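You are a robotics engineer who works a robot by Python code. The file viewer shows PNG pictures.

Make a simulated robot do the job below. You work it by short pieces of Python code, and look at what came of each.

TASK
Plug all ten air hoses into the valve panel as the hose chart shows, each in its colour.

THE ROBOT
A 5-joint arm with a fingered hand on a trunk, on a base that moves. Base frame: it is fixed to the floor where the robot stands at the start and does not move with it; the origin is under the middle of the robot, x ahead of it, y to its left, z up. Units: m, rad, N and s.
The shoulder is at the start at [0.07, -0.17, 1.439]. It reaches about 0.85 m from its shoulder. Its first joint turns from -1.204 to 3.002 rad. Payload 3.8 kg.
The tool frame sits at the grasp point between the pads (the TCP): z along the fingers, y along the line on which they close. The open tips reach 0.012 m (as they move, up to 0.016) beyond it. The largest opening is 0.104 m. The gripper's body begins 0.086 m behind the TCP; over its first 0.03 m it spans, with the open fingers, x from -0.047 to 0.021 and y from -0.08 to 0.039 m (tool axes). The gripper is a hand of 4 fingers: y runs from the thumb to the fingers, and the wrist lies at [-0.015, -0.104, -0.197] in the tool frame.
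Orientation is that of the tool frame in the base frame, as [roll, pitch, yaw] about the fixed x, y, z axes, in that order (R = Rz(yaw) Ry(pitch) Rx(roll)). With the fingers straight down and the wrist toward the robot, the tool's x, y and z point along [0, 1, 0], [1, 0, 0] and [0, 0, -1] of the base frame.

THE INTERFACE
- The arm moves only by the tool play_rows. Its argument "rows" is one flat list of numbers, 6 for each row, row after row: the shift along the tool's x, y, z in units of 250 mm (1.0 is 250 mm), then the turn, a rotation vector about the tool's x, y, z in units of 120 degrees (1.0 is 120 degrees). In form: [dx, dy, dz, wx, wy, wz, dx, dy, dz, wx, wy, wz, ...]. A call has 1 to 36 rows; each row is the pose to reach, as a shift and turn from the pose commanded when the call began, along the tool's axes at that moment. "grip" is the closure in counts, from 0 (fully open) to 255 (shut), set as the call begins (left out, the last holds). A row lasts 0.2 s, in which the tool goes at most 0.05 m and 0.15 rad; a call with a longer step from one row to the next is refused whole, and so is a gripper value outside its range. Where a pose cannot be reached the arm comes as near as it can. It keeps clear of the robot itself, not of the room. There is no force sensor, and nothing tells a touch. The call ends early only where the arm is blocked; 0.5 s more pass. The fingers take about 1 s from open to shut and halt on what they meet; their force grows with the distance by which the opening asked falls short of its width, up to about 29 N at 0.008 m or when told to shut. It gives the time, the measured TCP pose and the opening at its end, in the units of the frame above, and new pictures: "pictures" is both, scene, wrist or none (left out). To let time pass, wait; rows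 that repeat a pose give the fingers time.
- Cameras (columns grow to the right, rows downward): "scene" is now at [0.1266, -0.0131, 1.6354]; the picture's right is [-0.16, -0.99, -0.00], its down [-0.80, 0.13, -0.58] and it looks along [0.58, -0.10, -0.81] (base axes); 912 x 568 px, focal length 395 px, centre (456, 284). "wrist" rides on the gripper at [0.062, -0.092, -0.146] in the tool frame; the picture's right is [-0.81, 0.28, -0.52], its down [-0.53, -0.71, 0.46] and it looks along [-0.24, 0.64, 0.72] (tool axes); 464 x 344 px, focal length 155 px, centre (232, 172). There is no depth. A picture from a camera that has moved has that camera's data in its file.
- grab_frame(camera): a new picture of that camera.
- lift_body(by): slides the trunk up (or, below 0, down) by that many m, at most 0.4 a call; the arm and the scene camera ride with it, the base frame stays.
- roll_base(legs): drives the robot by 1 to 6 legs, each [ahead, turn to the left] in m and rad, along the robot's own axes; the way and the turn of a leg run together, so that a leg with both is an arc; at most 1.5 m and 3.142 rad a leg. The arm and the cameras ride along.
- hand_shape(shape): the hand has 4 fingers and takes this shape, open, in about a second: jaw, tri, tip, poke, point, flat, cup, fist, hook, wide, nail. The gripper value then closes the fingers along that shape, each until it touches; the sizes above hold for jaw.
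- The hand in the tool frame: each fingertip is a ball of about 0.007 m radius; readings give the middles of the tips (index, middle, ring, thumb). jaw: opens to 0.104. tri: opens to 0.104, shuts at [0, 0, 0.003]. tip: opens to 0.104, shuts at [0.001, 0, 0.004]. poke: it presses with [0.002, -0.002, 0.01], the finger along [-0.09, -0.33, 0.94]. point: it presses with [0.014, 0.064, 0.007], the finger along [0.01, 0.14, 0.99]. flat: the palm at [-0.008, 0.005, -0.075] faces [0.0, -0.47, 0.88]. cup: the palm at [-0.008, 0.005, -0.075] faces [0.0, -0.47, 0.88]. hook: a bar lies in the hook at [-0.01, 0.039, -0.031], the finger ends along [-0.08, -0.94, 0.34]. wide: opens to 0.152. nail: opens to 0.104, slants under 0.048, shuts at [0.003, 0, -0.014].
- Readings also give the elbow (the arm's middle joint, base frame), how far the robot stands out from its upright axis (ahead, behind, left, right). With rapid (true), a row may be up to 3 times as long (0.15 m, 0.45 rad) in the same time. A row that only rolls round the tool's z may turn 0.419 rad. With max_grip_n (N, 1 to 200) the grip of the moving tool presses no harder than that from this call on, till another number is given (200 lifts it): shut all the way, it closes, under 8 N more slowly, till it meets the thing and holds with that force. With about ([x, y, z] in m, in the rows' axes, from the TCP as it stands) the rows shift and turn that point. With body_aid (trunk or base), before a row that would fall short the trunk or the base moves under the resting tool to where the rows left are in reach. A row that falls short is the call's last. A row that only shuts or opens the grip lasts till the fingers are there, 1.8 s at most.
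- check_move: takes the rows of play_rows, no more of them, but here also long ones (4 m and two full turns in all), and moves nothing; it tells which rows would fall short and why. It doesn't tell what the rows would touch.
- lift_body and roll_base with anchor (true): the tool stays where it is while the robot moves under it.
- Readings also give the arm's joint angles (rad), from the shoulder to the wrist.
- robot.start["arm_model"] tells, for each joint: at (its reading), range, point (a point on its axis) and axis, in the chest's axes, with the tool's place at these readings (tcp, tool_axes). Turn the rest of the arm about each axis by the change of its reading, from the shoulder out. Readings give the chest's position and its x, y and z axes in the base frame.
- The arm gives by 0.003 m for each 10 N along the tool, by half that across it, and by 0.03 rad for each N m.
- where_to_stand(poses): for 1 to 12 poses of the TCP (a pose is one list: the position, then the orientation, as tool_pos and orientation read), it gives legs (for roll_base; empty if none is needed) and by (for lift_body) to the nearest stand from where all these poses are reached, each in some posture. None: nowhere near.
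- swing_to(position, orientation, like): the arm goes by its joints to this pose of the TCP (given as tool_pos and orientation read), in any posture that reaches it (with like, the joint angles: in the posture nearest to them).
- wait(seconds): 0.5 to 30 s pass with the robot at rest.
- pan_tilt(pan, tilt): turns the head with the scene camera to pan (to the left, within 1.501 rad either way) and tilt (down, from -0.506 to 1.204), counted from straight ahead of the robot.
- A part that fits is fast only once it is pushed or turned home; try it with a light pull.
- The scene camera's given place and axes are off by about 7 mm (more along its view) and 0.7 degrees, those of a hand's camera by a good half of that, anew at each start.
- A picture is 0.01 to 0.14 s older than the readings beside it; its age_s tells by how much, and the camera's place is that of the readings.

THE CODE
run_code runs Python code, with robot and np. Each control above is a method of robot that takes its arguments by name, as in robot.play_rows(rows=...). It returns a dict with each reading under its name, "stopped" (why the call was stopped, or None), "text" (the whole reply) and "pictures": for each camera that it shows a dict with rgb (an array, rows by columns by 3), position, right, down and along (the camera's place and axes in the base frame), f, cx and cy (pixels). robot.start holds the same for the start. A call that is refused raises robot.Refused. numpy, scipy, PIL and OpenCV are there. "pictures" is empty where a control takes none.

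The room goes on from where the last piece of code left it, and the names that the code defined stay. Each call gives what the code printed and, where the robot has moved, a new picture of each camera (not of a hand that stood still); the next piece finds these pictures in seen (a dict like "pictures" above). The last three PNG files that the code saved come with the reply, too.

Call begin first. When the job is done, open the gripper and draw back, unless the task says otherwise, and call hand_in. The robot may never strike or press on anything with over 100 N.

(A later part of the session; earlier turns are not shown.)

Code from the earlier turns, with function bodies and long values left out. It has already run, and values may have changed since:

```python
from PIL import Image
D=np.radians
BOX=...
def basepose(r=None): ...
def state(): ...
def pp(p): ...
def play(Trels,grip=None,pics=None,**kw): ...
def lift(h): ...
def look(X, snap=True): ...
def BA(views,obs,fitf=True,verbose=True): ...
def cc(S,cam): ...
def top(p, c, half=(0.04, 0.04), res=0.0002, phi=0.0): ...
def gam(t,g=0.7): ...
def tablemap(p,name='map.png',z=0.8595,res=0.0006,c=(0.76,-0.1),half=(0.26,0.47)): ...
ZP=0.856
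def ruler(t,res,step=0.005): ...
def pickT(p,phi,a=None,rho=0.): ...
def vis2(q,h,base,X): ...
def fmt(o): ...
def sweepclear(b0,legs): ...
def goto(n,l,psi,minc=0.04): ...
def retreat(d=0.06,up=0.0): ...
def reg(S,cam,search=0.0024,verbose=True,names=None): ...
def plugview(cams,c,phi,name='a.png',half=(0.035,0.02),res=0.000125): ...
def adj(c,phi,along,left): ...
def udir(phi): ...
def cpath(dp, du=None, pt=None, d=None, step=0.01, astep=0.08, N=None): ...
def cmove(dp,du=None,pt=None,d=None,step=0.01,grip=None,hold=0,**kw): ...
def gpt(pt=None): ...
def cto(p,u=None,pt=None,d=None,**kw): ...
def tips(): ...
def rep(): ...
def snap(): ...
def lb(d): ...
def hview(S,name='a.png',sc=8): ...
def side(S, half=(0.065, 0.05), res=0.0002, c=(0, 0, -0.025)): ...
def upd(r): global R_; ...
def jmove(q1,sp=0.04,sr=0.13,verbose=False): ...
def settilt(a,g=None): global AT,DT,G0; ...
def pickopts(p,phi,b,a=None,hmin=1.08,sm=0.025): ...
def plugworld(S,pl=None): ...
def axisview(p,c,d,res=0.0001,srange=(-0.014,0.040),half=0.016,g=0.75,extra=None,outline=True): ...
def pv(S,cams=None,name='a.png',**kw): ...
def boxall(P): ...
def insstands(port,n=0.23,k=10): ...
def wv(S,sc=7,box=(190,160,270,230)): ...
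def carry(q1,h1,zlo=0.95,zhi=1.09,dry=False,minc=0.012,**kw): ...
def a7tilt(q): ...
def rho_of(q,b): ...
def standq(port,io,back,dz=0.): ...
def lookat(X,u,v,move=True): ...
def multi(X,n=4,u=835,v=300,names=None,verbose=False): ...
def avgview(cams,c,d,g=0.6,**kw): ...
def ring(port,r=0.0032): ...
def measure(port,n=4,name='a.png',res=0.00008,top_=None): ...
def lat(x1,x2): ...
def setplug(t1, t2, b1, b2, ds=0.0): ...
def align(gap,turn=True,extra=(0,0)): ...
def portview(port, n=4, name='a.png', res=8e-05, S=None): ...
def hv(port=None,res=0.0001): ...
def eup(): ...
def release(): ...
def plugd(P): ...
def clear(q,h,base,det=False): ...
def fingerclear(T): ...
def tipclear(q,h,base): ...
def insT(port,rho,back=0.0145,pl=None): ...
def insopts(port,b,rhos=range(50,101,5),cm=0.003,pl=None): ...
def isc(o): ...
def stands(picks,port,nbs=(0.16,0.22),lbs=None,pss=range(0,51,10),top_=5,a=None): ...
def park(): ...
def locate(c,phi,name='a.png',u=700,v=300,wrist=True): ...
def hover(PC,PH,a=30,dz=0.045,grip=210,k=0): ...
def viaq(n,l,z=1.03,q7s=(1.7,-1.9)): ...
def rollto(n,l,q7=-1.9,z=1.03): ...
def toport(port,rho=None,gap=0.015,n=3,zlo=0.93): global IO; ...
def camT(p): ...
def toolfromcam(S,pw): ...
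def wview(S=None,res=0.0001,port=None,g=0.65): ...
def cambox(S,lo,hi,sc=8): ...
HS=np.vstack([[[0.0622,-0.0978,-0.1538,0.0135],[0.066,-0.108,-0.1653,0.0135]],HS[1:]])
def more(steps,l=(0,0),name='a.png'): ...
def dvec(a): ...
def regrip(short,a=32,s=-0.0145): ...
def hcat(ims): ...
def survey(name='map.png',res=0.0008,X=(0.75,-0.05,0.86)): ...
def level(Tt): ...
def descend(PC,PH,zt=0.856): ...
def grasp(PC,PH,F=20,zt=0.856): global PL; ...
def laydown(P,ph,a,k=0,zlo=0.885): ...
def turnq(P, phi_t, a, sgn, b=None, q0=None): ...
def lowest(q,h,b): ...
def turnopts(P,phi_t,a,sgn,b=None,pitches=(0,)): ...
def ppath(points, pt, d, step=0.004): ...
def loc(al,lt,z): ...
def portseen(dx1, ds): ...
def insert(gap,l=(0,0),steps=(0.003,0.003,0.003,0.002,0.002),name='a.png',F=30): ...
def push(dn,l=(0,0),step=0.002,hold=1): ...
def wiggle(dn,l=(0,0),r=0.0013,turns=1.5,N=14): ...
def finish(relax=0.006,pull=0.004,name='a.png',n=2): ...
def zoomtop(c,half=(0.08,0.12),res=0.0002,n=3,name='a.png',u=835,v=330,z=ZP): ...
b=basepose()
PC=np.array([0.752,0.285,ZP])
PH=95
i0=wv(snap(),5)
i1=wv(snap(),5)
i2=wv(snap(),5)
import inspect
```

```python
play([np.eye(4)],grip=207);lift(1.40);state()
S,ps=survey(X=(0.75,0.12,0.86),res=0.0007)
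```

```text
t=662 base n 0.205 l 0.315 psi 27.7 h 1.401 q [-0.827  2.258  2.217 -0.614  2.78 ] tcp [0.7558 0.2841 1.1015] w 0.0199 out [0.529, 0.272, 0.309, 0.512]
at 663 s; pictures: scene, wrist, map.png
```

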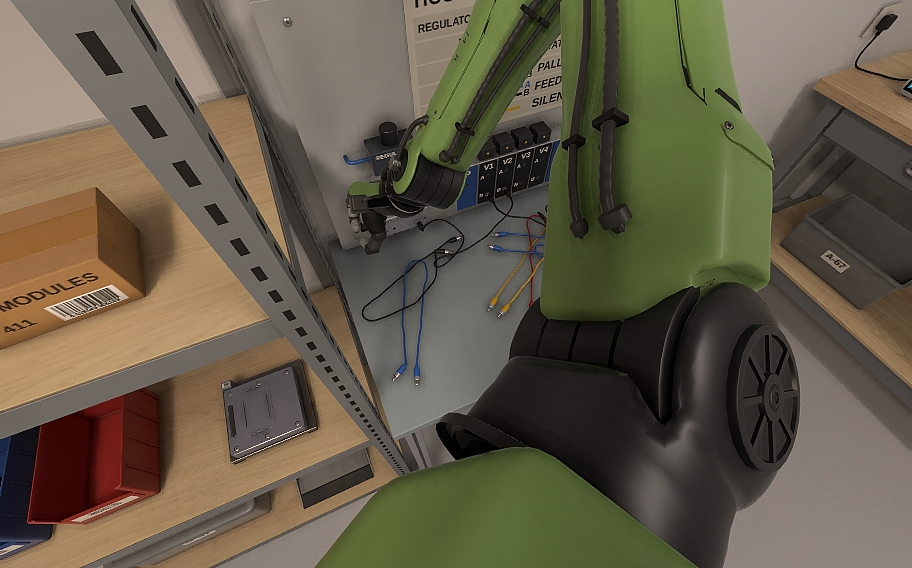

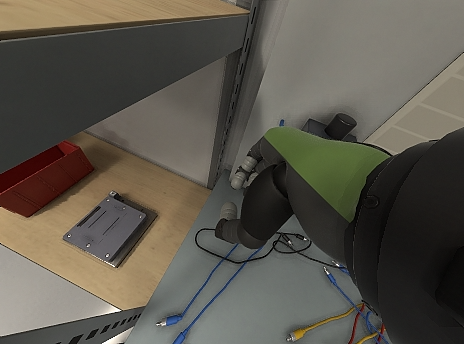

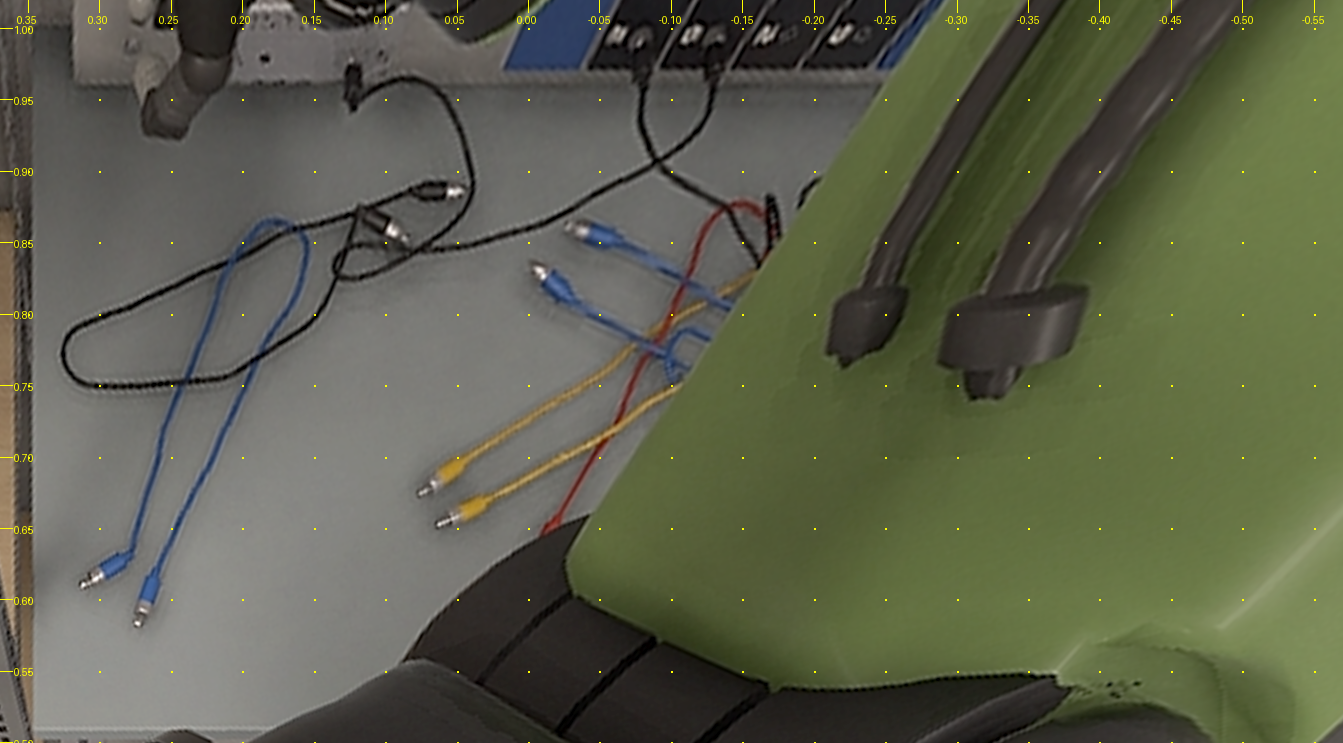

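```python
settilt(30)
res=stands([((0.607,0.265,ZP),160)],'SA',nbs=(0.16,0.2,0.23),lbs=np.arange(0.3,0.56,0.04),pss=range(0,51,10))
print([fmt(o) for o in pickopts(np.array([0.607,0.265,ZP]),D(160),basepose())])
print([fmt(o) for o in insopts('SA',basepose())])
zoomtop((0.62,0.27),half=(0.06,0.07),res=0.0002,u=456,v=420)
```

```text
['q=[-0.88  1.98  2.07  0.38  1.71] h=1.171 c=0.034 m=0.277 s=0.112']
[]
at 666 s; pictures: scene, wrist, a.png
```

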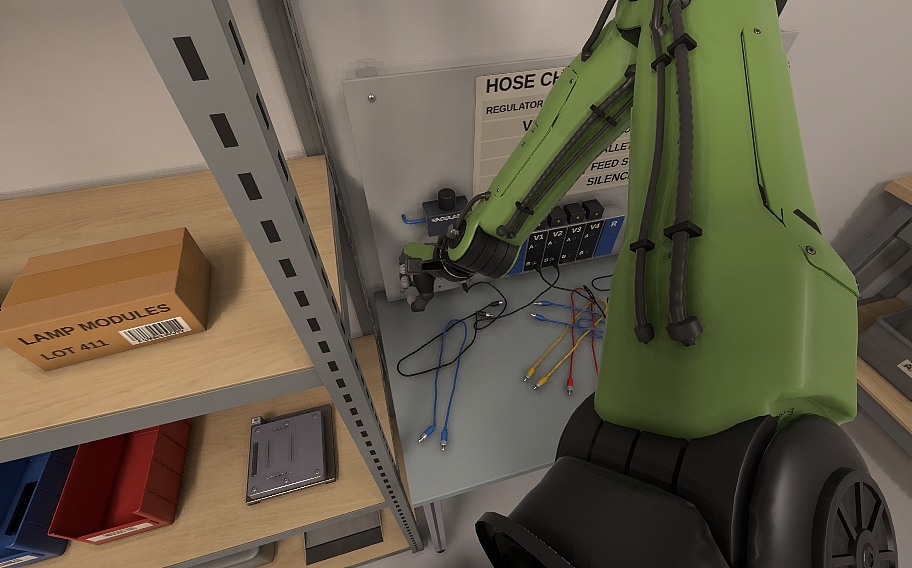

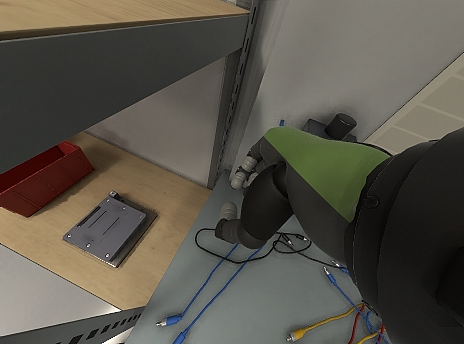

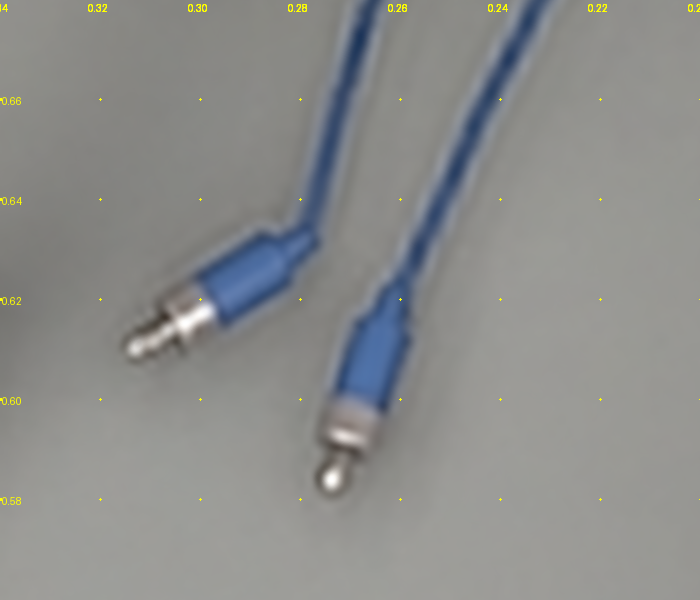

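```python
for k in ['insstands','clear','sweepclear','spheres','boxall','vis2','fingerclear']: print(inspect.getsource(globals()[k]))
for port in ['SA','SB']:
  print(port)
  for nb in (0.16,0.2,0.23):
    for lb_ in np.arange(0.25,0.56,0.05):
        for ps in range(10,71,10):
            I=insopts(port,(nb,lb_,D(ps)),range(50,101,10),cm=-0.05)
            if I:
                o=max(I,key=isc);print('n %.2f l %.2f psi %d'%(nb,lb_,ps),fmt(o),clear(o['q'],o['h'],(nb,lb_,D(ps)),True))
```

```text
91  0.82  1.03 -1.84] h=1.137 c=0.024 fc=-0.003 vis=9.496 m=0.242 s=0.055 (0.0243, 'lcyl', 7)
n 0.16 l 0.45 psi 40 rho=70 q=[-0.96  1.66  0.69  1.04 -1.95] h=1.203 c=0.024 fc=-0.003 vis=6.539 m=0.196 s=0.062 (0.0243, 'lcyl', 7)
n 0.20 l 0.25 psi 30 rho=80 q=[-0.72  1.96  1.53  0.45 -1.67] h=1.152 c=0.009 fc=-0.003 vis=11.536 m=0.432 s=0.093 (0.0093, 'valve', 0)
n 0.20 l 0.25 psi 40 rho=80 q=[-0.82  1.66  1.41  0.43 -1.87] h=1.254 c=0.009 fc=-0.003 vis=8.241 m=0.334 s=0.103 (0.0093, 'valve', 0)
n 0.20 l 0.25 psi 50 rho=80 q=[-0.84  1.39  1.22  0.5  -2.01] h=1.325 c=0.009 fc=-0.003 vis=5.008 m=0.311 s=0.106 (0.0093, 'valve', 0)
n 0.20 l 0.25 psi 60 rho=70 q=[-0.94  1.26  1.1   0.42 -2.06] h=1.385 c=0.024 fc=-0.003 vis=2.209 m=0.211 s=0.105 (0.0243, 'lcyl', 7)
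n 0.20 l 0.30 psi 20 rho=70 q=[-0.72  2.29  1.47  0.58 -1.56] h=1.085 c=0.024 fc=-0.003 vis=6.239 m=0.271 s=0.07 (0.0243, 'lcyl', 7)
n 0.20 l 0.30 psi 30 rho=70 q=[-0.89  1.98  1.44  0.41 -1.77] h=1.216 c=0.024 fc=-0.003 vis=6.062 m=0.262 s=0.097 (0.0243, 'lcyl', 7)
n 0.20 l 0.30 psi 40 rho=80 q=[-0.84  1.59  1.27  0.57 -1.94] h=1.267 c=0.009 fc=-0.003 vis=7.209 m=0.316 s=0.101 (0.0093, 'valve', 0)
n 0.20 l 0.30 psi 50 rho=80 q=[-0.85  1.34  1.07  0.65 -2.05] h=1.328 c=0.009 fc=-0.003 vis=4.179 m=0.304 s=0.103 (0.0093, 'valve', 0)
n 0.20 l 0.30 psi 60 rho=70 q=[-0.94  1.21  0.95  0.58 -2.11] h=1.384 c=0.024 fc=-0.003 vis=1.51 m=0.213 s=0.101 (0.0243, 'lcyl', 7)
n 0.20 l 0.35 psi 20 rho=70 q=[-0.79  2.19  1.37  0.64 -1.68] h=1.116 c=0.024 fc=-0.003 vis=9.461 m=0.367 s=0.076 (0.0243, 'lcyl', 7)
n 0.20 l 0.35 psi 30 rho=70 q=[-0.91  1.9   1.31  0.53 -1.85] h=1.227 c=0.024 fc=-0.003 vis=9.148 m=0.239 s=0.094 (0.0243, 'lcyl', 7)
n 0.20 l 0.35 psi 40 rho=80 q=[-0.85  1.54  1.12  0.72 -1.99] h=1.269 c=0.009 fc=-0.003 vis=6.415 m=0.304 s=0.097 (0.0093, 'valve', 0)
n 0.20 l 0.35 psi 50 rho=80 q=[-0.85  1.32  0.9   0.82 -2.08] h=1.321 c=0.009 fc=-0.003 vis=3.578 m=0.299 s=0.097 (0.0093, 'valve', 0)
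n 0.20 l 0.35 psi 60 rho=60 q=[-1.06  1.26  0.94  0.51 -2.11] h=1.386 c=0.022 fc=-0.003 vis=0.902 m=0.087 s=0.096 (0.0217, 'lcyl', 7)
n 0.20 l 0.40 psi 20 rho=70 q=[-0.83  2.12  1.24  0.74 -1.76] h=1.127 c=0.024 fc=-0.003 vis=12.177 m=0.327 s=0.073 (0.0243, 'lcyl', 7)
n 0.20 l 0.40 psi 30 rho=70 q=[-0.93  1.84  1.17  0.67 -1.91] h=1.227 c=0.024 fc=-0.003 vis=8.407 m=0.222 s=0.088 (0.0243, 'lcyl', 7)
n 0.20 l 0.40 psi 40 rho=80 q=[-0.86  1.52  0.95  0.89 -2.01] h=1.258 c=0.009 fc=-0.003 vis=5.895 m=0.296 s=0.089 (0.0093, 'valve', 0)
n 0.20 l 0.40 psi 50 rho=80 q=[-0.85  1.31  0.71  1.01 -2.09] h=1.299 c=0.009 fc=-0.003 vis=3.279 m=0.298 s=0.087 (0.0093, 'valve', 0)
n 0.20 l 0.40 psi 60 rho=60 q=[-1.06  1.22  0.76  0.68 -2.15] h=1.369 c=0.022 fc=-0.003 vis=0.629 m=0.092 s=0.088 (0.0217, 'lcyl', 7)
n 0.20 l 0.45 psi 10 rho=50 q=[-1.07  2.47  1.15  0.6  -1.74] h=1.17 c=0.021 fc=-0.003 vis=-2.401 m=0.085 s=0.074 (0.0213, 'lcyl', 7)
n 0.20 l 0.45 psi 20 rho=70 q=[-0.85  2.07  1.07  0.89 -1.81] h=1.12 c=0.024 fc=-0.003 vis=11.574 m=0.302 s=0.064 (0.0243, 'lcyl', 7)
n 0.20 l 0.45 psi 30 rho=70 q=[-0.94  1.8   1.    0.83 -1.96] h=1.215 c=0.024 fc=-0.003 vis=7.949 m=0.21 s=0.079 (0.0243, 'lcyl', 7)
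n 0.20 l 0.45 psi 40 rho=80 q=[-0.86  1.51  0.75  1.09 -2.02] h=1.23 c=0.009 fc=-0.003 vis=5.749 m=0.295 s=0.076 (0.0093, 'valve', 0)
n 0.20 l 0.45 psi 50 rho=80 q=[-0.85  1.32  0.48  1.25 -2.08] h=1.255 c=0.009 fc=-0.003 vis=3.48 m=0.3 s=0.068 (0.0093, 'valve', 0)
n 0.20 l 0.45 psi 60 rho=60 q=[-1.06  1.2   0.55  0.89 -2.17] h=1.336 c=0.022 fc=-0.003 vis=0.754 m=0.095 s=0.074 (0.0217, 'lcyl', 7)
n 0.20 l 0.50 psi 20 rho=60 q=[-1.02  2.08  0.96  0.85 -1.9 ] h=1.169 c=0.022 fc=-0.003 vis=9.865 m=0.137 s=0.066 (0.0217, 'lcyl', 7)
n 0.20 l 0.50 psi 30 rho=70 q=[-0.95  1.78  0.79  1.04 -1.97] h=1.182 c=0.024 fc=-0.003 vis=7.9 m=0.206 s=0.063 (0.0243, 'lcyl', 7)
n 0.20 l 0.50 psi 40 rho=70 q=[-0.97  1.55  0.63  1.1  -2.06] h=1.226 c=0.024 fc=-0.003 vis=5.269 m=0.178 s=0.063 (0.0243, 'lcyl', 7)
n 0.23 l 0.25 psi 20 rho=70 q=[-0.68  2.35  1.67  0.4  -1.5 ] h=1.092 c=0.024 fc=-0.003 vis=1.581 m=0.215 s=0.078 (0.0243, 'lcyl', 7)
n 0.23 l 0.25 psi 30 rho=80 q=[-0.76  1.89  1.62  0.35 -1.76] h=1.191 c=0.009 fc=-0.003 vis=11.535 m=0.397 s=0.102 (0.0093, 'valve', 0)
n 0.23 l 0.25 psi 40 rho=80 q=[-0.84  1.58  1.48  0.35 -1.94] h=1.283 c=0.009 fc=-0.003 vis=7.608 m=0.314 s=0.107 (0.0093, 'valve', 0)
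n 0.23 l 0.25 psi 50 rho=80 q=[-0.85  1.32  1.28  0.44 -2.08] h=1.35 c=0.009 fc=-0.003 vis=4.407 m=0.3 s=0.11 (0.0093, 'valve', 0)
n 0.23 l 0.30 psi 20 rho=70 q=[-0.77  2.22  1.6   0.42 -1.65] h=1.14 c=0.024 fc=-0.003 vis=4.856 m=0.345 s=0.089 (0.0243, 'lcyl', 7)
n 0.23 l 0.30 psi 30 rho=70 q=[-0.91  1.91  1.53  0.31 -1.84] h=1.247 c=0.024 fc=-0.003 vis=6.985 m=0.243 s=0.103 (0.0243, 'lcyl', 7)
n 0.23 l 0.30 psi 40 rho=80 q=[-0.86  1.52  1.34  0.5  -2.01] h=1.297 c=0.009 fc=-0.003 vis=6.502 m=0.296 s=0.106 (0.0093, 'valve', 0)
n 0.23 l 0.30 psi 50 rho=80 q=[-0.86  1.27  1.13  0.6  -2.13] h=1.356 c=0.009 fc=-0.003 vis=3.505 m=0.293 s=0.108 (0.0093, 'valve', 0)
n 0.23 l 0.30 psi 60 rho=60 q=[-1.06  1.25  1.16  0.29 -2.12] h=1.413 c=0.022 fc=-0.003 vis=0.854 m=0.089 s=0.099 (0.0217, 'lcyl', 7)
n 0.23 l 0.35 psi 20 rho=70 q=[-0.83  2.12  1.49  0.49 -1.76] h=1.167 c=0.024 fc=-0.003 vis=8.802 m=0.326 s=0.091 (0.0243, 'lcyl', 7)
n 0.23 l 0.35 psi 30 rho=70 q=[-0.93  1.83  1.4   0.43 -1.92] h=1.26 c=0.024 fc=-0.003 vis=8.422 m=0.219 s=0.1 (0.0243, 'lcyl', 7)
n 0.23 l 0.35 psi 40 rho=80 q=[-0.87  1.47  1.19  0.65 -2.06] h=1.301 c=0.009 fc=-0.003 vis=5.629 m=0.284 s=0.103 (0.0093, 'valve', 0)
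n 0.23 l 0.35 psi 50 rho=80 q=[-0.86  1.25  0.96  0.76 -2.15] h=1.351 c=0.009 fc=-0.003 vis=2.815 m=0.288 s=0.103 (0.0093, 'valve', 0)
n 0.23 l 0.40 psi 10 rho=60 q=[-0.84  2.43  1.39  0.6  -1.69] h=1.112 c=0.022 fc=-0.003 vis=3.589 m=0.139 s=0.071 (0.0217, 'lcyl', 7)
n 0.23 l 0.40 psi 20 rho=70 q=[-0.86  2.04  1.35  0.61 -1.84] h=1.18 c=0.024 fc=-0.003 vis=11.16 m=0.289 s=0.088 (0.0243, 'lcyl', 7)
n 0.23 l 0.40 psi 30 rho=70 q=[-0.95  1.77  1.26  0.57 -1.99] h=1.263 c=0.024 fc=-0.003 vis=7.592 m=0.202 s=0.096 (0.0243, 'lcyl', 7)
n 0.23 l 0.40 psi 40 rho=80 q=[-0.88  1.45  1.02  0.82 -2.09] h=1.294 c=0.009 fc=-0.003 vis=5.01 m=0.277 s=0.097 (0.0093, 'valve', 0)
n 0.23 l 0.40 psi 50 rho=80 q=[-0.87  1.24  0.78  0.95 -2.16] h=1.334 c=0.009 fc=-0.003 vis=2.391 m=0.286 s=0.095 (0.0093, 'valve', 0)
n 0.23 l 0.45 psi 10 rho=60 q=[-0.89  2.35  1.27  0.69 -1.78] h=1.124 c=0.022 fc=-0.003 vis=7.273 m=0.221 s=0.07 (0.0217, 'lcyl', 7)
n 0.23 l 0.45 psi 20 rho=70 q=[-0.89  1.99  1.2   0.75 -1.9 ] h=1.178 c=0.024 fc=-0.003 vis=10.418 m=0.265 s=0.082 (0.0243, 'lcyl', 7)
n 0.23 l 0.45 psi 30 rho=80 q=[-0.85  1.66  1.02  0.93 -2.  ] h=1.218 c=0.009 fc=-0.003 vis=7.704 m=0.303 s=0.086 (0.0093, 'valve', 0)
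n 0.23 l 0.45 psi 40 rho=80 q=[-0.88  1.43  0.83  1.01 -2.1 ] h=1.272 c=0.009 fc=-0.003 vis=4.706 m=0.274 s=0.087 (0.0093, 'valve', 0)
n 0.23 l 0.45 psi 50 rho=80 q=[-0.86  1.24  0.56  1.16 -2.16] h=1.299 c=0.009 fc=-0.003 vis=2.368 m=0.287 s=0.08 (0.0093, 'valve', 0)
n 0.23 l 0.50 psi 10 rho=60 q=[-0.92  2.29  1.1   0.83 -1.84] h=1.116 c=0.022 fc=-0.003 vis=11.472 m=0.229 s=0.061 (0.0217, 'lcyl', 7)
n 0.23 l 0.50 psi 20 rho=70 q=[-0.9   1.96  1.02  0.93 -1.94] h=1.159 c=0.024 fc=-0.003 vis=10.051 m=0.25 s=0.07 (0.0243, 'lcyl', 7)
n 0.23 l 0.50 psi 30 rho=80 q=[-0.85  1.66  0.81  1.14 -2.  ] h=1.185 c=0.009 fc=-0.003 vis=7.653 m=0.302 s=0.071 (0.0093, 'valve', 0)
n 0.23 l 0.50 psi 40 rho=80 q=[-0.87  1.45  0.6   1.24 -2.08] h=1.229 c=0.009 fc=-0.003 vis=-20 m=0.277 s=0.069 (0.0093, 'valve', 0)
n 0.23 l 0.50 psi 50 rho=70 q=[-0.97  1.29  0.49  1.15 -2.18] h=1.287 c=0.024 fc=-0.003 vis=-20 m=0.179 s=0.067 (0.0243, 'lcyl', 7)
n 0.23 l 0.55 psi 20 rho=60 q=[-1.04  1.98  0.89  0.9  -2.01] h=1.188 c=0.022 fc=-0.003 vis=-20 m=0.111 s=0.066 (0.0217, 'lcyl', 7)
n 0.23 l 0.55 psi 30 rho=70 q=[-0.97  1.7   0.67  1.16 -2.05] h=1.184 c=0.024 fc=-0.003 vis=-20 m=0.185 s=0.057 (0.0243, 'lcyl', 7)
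at 666 s; pictures: none, as the robot has not moved
```

```python
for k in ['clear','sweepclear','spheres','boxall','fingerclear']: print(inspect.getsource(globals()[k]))
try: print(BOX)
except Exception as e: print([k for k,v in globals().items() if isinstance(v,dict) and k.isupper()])
for nb,lb_,ps in [(0.2,0.315,28),(0.23,0.35,30),(0.23,0.4,20),(0.23,0.4,30),(0.2,0.4,40)]:
    I=insopts('SA',(nb,lb_,D(ps)),range(50,101,10),cm=-0.05)
    for o in I: print('n %.2f l %.2f psi %d'%(nb,lb_,ps),fmt(o),clear(o['q'],o['h'],(nb,lb_,D(ps)),True))
```

```text
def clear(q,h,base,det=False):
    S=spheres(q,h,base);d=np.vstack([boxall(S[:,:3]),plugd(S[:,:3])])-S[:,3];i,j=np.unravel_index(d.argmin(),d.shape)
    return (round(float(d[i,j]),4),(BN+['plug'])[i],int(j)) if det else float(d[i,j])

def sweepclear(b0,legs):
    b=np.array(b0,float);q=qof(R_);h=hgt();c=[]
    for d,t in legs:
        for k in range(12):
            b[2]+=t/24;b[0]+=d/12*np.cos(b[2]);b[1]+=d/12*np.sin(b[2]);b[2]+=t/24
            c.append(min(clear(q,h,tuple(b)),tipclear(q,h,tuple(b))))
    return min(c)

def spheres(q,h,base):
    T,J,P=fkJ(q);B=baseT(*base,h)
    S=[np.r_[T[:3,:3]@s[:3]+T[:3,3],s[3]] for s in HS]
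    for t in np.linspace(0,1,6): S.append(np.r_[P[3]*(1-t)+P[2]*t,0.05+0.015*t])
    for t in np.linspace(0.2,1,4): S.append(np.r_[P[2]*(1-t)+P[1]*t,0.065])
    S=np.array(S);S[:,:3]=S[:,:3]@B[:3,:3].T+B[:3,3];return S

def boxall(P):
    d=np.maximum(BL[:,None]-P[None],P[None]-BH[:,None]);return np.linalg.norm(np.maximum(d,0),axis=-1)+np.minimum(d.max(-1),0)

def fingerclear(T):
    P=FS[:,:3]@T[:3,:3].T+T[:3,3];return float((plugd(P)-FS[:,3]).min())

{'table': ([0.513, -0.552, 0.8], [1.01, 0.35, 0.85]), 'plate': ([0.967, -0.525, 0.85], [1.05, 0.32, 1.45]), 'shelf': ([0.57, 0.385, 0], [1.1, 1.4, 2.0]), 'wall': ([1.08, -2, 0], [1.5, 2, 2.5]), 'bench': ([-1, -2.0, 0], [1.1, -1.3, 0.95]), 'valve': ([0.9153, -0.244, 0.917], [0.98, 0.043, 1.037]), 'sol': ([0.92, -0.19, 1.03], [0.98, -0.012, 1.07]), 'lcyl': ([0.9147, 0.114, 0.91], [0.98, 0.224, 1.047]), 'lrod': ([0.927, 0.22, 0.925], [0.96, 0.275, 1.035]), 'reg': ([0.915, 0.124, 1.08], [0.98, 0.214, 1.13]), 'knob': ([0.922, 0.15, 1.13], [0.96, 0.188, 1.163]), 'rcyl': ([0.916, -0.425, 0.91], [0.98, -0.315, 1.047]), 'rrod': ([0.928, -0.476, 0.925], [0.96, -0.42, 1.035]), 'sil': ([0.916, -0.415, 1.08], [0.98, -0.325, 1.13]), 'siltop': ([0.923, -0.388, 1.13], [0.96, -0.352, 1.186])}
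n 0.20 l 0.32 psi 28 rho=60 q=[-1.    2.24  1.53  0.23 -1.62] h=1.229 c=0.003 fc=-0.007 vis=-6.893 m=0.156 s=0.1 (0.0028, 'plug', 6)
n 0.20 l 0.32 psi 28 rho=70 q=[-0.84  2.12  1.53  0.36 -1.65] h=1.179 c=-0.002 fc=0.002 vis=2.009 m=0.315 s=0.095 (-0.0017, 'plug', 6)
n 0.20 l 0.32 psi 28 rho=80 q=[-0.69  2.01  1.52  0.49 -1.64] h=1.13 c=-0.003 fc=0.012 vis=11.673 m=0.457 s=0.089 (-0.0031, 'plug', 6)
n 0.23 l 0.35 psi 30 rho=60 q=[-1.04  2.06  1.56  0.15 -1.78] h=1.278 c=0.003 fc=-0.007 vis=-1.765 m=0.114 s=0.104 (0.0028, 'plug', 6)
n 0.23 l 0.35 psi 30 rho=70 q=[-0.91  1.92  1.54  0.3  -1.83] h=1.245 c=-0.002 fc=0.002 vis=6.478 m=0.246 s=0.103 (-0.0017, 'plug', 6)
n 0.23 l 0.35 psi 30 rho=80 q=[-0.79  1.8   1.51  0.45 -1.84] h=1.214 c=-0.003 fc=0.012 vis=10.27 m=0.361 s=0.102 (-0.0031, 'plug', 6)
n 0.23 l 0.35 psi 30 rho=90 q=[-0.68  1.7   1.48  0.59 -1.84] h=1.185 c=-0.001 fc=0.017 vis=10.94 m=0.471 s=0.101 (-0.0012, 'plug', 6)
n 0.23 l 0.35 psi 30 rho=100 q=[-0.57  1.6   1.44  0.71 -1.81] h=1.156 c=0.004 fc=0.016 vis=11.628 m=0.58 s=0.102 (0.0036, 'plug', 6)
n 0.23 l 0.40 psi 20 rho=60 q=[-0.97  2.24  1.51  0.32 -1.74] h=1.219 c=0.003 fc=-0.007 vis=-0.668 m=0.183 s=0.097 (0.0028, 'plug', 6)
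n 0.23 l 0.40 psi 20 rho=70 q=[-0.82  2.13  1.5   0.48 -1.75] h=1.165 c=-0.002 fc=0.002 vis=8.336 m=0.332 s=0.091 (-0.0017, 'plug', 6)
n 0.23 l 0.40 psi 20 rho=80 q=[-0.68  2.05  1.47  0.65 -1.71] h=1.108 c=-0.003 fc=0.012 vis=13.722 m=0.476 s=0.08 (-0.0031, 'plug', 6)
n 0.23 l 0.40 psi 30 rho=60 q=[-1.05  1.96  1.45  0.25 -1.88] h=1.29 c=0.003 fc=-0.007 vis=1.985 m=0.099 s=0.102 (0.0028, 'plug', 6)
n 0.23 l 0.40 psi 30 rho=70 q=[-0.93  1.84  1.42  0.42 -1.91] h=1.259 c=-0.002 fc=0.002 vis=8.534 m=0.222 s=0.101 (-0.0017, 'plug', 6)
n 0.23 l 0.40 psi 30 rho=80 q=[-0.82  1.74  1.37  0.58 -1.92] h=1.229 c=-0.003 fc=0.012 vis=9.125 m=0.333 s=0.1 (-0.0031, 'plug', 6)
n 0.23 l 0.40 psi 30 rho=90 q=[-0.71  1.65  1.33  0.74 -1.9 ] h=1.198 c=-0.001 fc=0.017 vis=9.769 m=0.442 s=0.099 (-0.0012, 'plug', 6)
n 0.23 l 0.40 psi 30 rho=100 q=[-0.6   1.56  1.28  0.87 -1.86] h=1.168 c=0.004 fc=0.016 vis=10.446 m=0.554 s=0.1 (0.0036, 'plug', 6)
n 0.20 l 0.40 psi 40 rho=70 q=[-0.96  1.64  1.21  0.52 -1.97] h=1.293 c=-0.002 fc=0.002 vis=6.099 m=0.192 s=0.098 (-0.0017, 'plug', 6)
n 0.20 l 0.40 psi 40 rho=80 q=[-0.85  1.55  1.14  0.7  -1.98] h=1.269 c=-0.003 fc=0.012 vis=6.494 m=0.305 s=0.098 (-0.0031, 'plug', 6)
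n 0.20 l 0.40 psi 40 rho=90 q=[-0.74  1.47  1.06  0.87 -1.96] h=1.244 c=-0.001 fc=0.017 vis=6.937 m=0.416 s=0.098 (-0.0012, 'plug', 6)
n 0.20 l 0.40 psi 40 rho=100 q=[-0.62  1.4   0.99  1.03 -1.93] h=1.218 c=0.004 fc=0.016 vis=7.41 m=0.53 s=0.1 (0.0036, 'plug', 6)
at 666 s; pictures: none, as the robot has not moved
```

```python
HS[6]=[-0.012,0.008,-0.098,0.027]
b=basepose()
for ps in (28,33,38,43):
    bb=(b[0],b[1],D(ps))
    print(ps,[fmt(o) for o in pickopts(np.array([0.607,0.265,ZP]),D(160),bb)])
    for o in insopts('SA',bb,range(80,106,5),cm=-0.05): print('   ',fmt(o),clear(o['q'],o['h'],bb,True))
```

```text
28 ['q=[-0.88  1.98  2.06  0.37  1.7 ] h=1.174 c=0.042 m=0.269 s=0.113']
    rho=80 q=[-0.7   2.    1.54  0.47 -1.66] h=1.138 c=0.006 fc=0.012 vis=12.042 m=0.45 s=0.091 (0.0057, 'plug', 6)
    rho=85 q=[-0.63  1.95  1.53  0.54 -1.64] h=1.114 c=0.006 fc=0.017 vis=13.392 m=0.518 s=0.087 (0.0058, 'plug', 6)
    rho=90 q=[-0.57  1.91  1.52  0.6  -1.62] h=1.09 c=0.006 fc=0.017 vis=13.966 m=0.586 s=0.082 (0.0063, 'valve', 0)
33 ['q=[-0.98  1.84  2.    0.36  1.61] h=1.217 c=0.042 m=0.174 s=0.118']
    rho=80 q=[-0.77  1.84  1.49  0.44 -1.77] h=1.199 c=0.006 fc=0.012 vis=10.571 m=0.379 s=0.099 (0.0057, 'plug', 6)
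    rho=85 q=[-0.71  1.78  1.48  0.5  -1.77] h=1.183 c=0.006 fc=0.017 vis=10.915 m=0.438 s=0.099 (0.0058, 'plug', 6)
    rho=90 q=[-0.66  1.73  1.46  0.56 -1.77] h=1.168 c=0.006 fc=0.017 vis=11.262 m=0.496 s=0.098 (0.0063, 'valve', 0)
    rho=95 q=[-0.6   1.68  1.45  0.62 -1.76] h=1.153 c=0.006 fc=0.017 vis=11.608 m=0.554 s=0.098 (0.0063, 'valve', 0)
38 ['q=[-1.04  1.71  1.93  0.36  1.53] h=1.25 c=0.042 m=0.11 s=0.119']
    rho=80 q=[-0.81  1.69  1.43  0.44 -1.86] h=1.246 c=0.006 fc=0.012 vis=8.637 m=0.338 s=0.103 (0.0057, 'plug', 6)
    rho=85 q=[-0.76  1.63  1.4   0.51 -1.87] h=1.235 c=0.006 fc=0.017 vis=8.863 m=0.393 s=0.103 (0.0058, 'plug', 6)
    rho=90 q=[-0.7   1.58  1.38  0.58 -1.87] h=1.223 c=0.006 fc=0.017 vis=9.09 m=0.448 s=0.104 (0.0063, 'valve', 0)
    rho=95 q=[-0.65  1.53  1.35  0.65 -1.87] h=1.212 c=0.006 fc=0.017 vis=9.318 m=0.502 s=0.105 (0.0063, 'valve', 0)
43 []
    rho=80 q=[-0.84  1.55  1.34  0.46 -1.94] h=1.285 c=0.006 fc=0.012 vis=6.908 m=0.315 s=0.105 (0.0057, 'plug', 6)
    rho=85 q=[-0.78  1.49  1.31  0.54 -1.95] h=1.276 c=0.006 fc=0.017 vis=7.059 m=0.37 s=0.106 (0.0058, 'plug', 6)
    rho=90 q=[-0.73  1.44  1.27  0.62 -1.96] h=1.267 c=0.006 fc=0.017 vis=7.214 m=0.423 s=0.107 (0.0063, 'valve', 0)
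    rho=95 q=[-0.68  1.39  1.24  0.7  -1.96] h=1.259 c=0.006 fc=0.017 vis=7.371 m=0.476 s=0.109 (0.0063, 'valve', 0)
    rho=100 q=[-0.62  1.35  1.2   0.77 -1.95] h=1.25 c=0.006 fc=0.016 vis=7.53 m=0.53 s=0.111 (0.0056, 'plug', 7)
    rho=105 q=[-0.57  1.3   1.16  0.85 -1.94] h=1.242 c=0.001 fc=0.011 vis=7.686 m=0.583 s=0.114 (0.0014, 'plug', 7)
at 666 s; pictures: none, as the robot has not moved
```

```python
PC=np.array([0.607,0.2655,ZP]);PH=160.4
locate(PC,PH,'a.png',u=456,v=420,wrist=False)
hover(PC,PH);S=snap()
plugview([cc(S,'wrist')],PC,PH,'b.png',half=(0.035,0.035))
```

```text
q=[-0.87  1.99  2.07  0.38  1.71] h=1.171 c=0.044 m=0.279 s=0.112
at 673 s; pictures: scene, wrist, a.png, b.png
```

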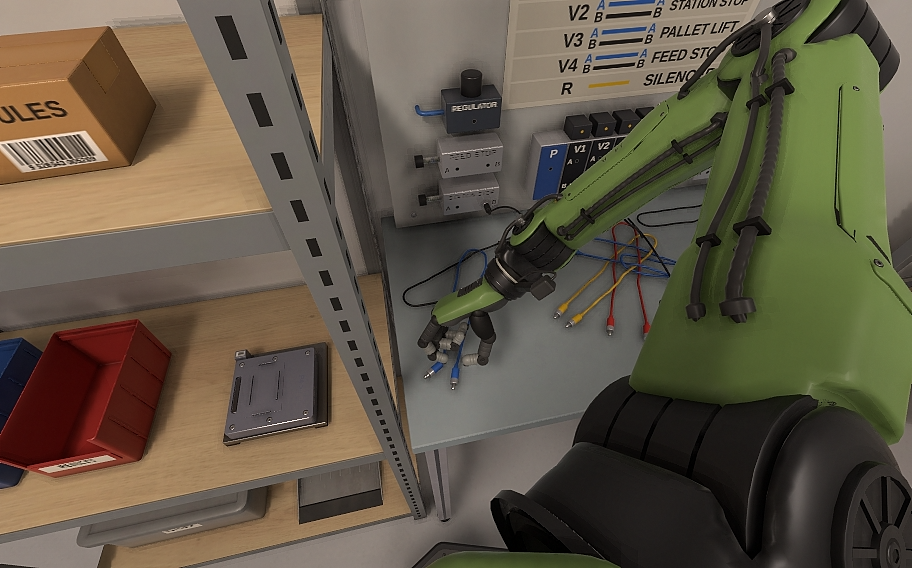

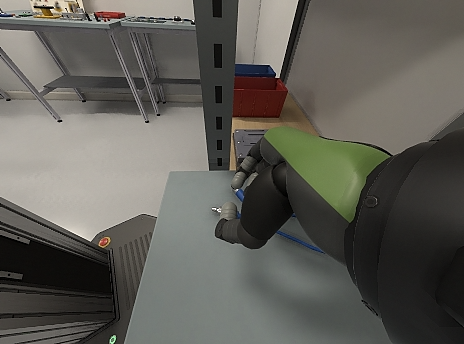

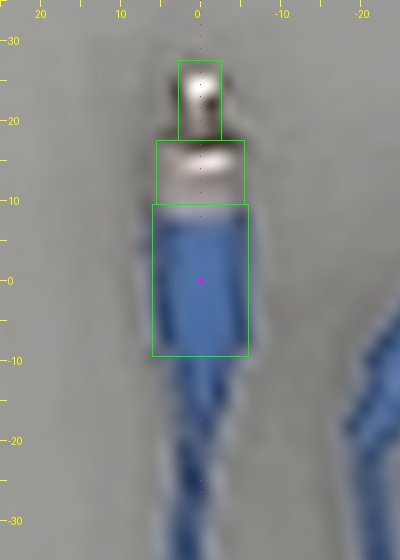

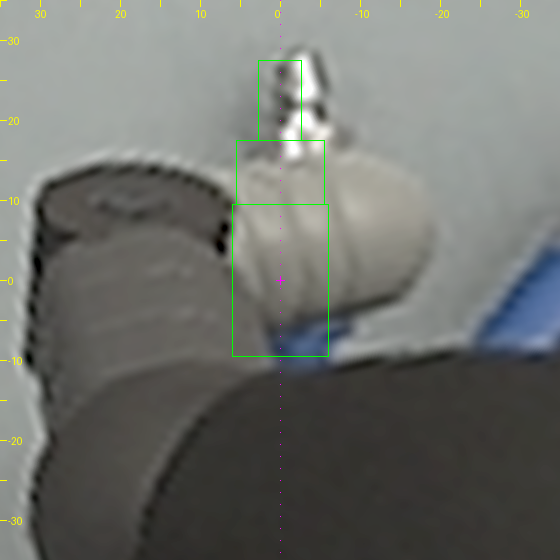

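```python
PC=adj(PC,PH,-1,-0.5);PC2=adj(PC,PH,9,0)
hover(PC2,PH,a=10);print(grasp(PC2,PH,F=10))
```

```text
q=[-0.9   1.98  2.28 -0.12  1.48] h=1.197 c=0.05 m=0.228 s=0.093
G [0.6001 0.2681 0.856 ] phi 160.4 pitch 0.2 ytilt 0.3 h 1.196 w 0.0201 tips [ 0.0026  0.0172 -0.0141  0.0038 -0.0176 -0.0167] tipz [0.856  0.8586]
G [0.6003 0.2685 0.8563] phi 160.4 pitch 0.2 ytilt 0.3 h 1.196 w 0.0093 tips [ 0.0038  0.0096 -0.0133  0.003  -0.013  -0.0146] tipz [0.8557 0.8567]
G [0.6004 0.268  0.8882] phi 160.5 pitch 0.4 ytilt 0.4 h 1.231 w 0.0068 tips [ 0.0045  0.0094 -0.013   0.0023 -0.0128 -0.0148] tipz [0.8875 0.8887]
True
at 683 s; pictures: scene, wrist, a.png
```

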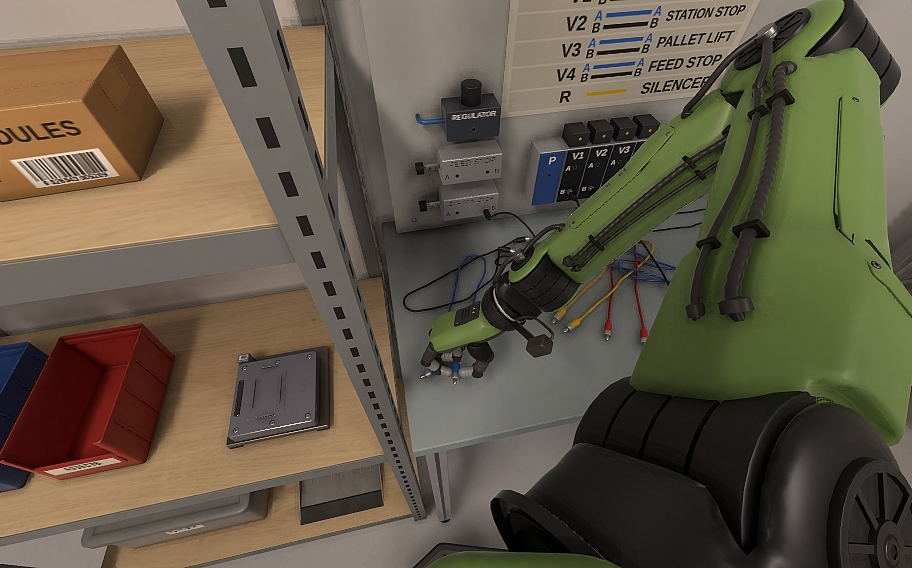

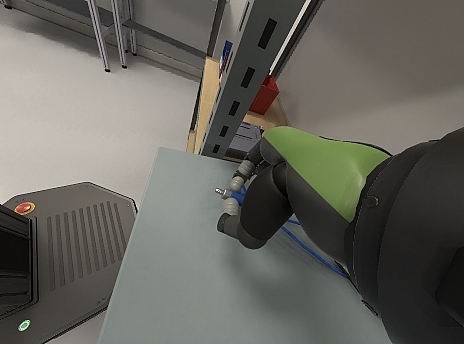

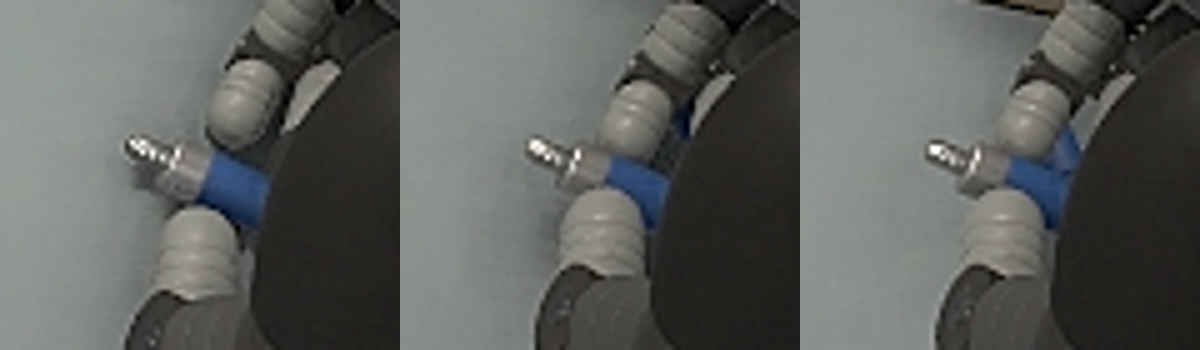

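```python
for P,ph in[((0.565,0.16),170),((0.57,0.16),160),((0.57,0.18),165)]:
    print(P,ph,[fmt(o) for a in (10,30) for o in pickopts(np.array([*P,ZP]),D(ph),basepose(),D(a))])
laydown((0.565,0.175),165,10,zlo=0.88)
PC=adj(np.array([0.565,0.175,ZP]),165,-8,0);PH=165
S=snap();lb(0.06);locate(PC,PH,'a.png',u=456,v=420)
```

```text
(0.565, 0.16) 170 []
(0.57, 0.16) 160 []
(0.57, 0.18) 165 []
Traceback (most recent call last):
  File "code107", line 3, in <module>
    laydown((0.565,0.175),165,10,zlo=0.88)
    ~~~~~~~^^^^^^^^^^^^^^^^^^^^^^^^^^^^^^^
  File "code73", line 21, in laydown
    settilt(a);oo=pickopts(np.array([P[0],P[1],ZP+0.002]),D(ph),basepose());assert oo;o=oo[k]
                                                                                   ^^
AssertionError
at 683 s; pictures: none, as the robot has not moved
```

```python
for n_ in (0.58,0.60,0.62):
  for l_ in (0.22,0.19,0.16):
    print(n_,l_,[(ph,[round(o['m'],2) for a in (10,30) for o in pickopts(np.array([n_,l_,ZP]),D(ph),basepose(),D(a))]) for ph in (140,150,160,170)])
```

```text
0.58 0.22 [(140, [0.16, 0.15]), (150, [0.14, 0.14]), (160, [0.12, 0.13]), (170, [0.11, 0.12])]
0.58 0.19 [(140, [0.12, 0.11]), (150, [0.1, 0.09]), (160, []), (170, [])]
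0.58 0.16 [(140, [0.1, 0.08]), (150, []), (160, []), (170, [])]
0.6 0.22 [(140, [0.18, 0.18]), (150, [0.16, 0.17]), (160, [0.15, 0.16]), (170, [0.14, 0.15])]
0.6 0.19 [(140, [0.14, 0.14]), (150, [0.12, 0.12]), (160, [0.1, 0.11]), (170, [0.09, 0.09])]
0.6 0.16 [(140, [0.12, 0.11]), (150, [0.09, 0.09]), (160, []), (170, [])]
0.62 0.22 [(140, [0.2, 0.21]), (150, [0.19, 0.2]), (160, [0.17, 0.19]), (170, [0.16, 0.19])]
0.62 0.19 [(140, [0.17, 0.17]), (150, [0.15, 0.15]), (160, [0.13, 0.14]), (170, [0.11, 0.12])]
0.62 0.16 [(140, [0.14, 0.14]), (150, [0.12, 0.12]), (160, [0.09, 0.09]), (170, [])]
at 683 s; pictures: none, as the robot has not moved
```

```python
laydown((0.588,0.205),160,10,zlo=0.88)
PH=160;PC=adj(np.array([0.588,0.205,ZP]),160,-8,0)
lb(0.06);locate(PC,PH,'a.png',u=456,v=420)
```

```text
G [0.5882 0.2089 0.8587] phi 160.0 pitch -0.1 ytilt 0.1 h 1.263 w 0.0065 tips [ 0.0028  0.009  -0.0132  0.0023 -0.0128 -0.0148] tipz [0.8578 0.8593]
at 692 s; pictures: scene, wrist, a.png
```

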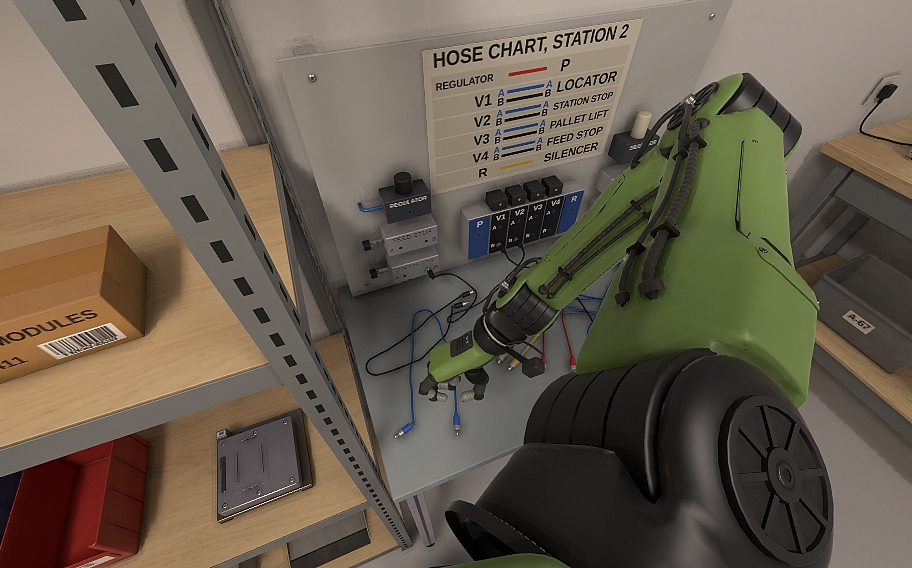

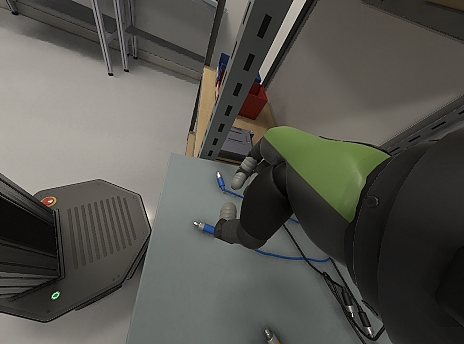

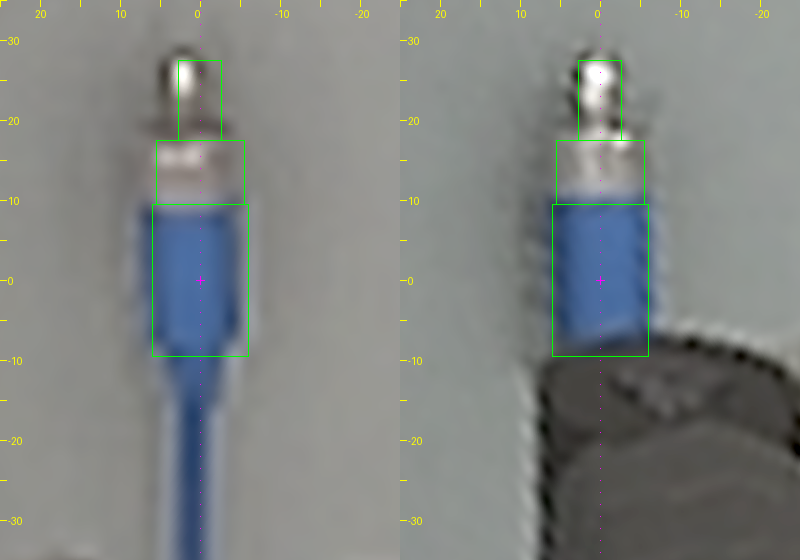

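```python
PC=adj(PC,PH,0.5,0.7);hover(PC,PH);ok=grasp(PC,PH);print(ok)
if ok: lift(1.48);rep()
```

```text
q=[-1.04  1.85  1.91  0.47  1.51] h=1.234 c=0.044 m=0.112 s=0.12
G [0.5971 0.2058 0.8576] phi 160.1 pitch 0.1 ytilt 0.1 h 1.231 w 0.0201 tips [ 0.0032  0.0161 -0.0134  0.0039 -0.0176 -0.015 ] tipz [0.8569 0.8586]
G [0.597  0.2057 0.8577] phi 160.0 pitch -0.1 ytilt -0.0 h 1.230 w 0.0111 tips [ 0.0022  0.0101 -0.0139  0.0039 -0.0134 -0.0148] tipz [0.8569 0.8586]
G [0.5968 0.2039 0.8874] phi 159.9 pitch 0.0 ytilt -0.0 h 1.262 w 0.0058 tips [ 0.0042  0.0093 -0.0142  0.0032 -0.0126 -0.0147] tipz [0.8879 0.8878]
True
G [0.5956 0.203  1.106 ] phi 159.9 pitch 0.0 ytilt -0.0 h 1.481 w 0.0058 tips [ 0.0042  0.0093 -0.0142  0.003  -0.0122 -0.0147] tipz [1.1065 1.1063]
at 705 s; pictures: scene, wrist, a.png
```

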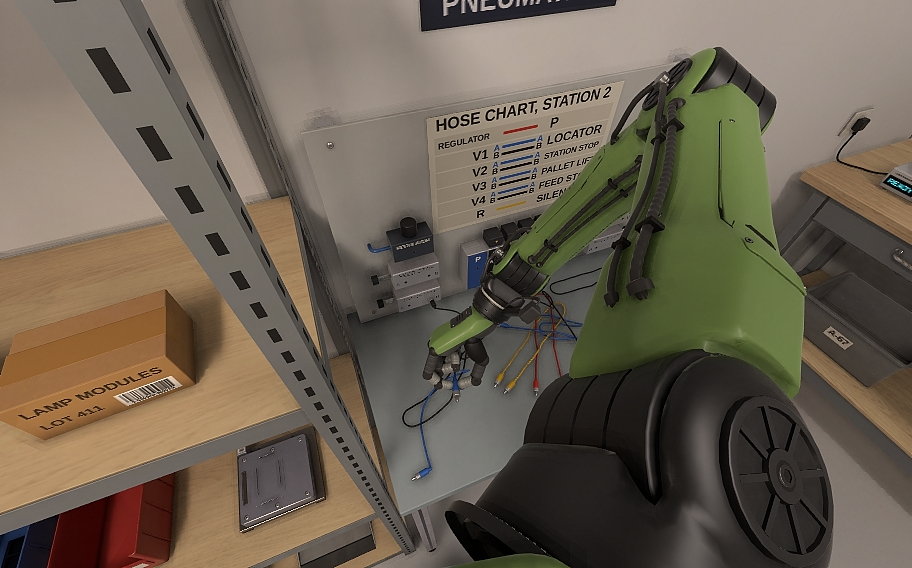

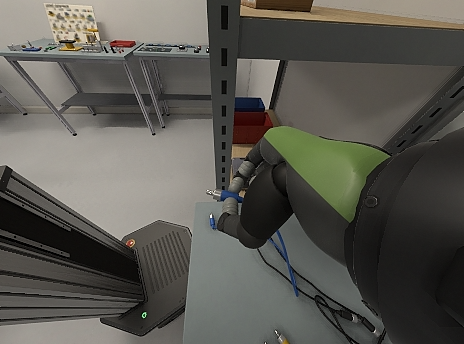

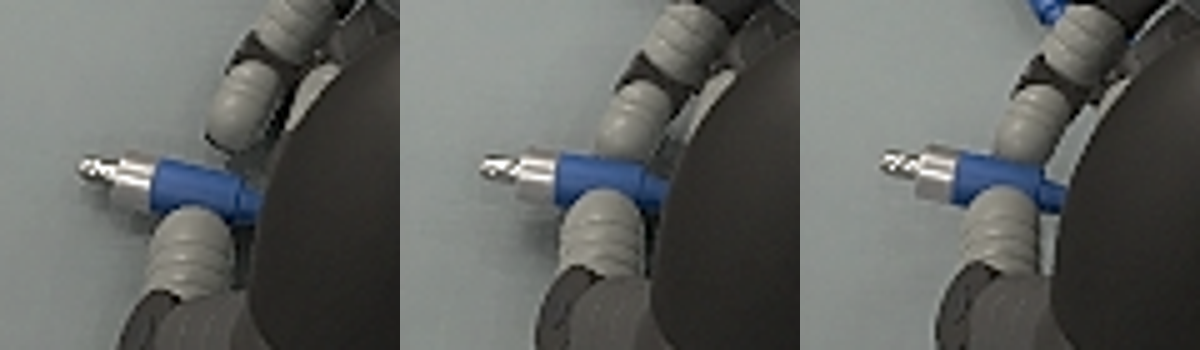

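```python
S=snap()
a=Image.fromarray(S['scene']['rgb'][290:500,370:520]).resize((600,840),Image.LANCZOS)
b=Image.fromarray(S['wrist']['rgb'][176:344,200:400]).resize((1000,840),Image.LANCZOS)
Image.fromarray(gam(np.hstack([np.array(a),np.array(b)]).astype(float),0.7)).save('a.png')
```

```text
at 705 s; pictures: a.png
```

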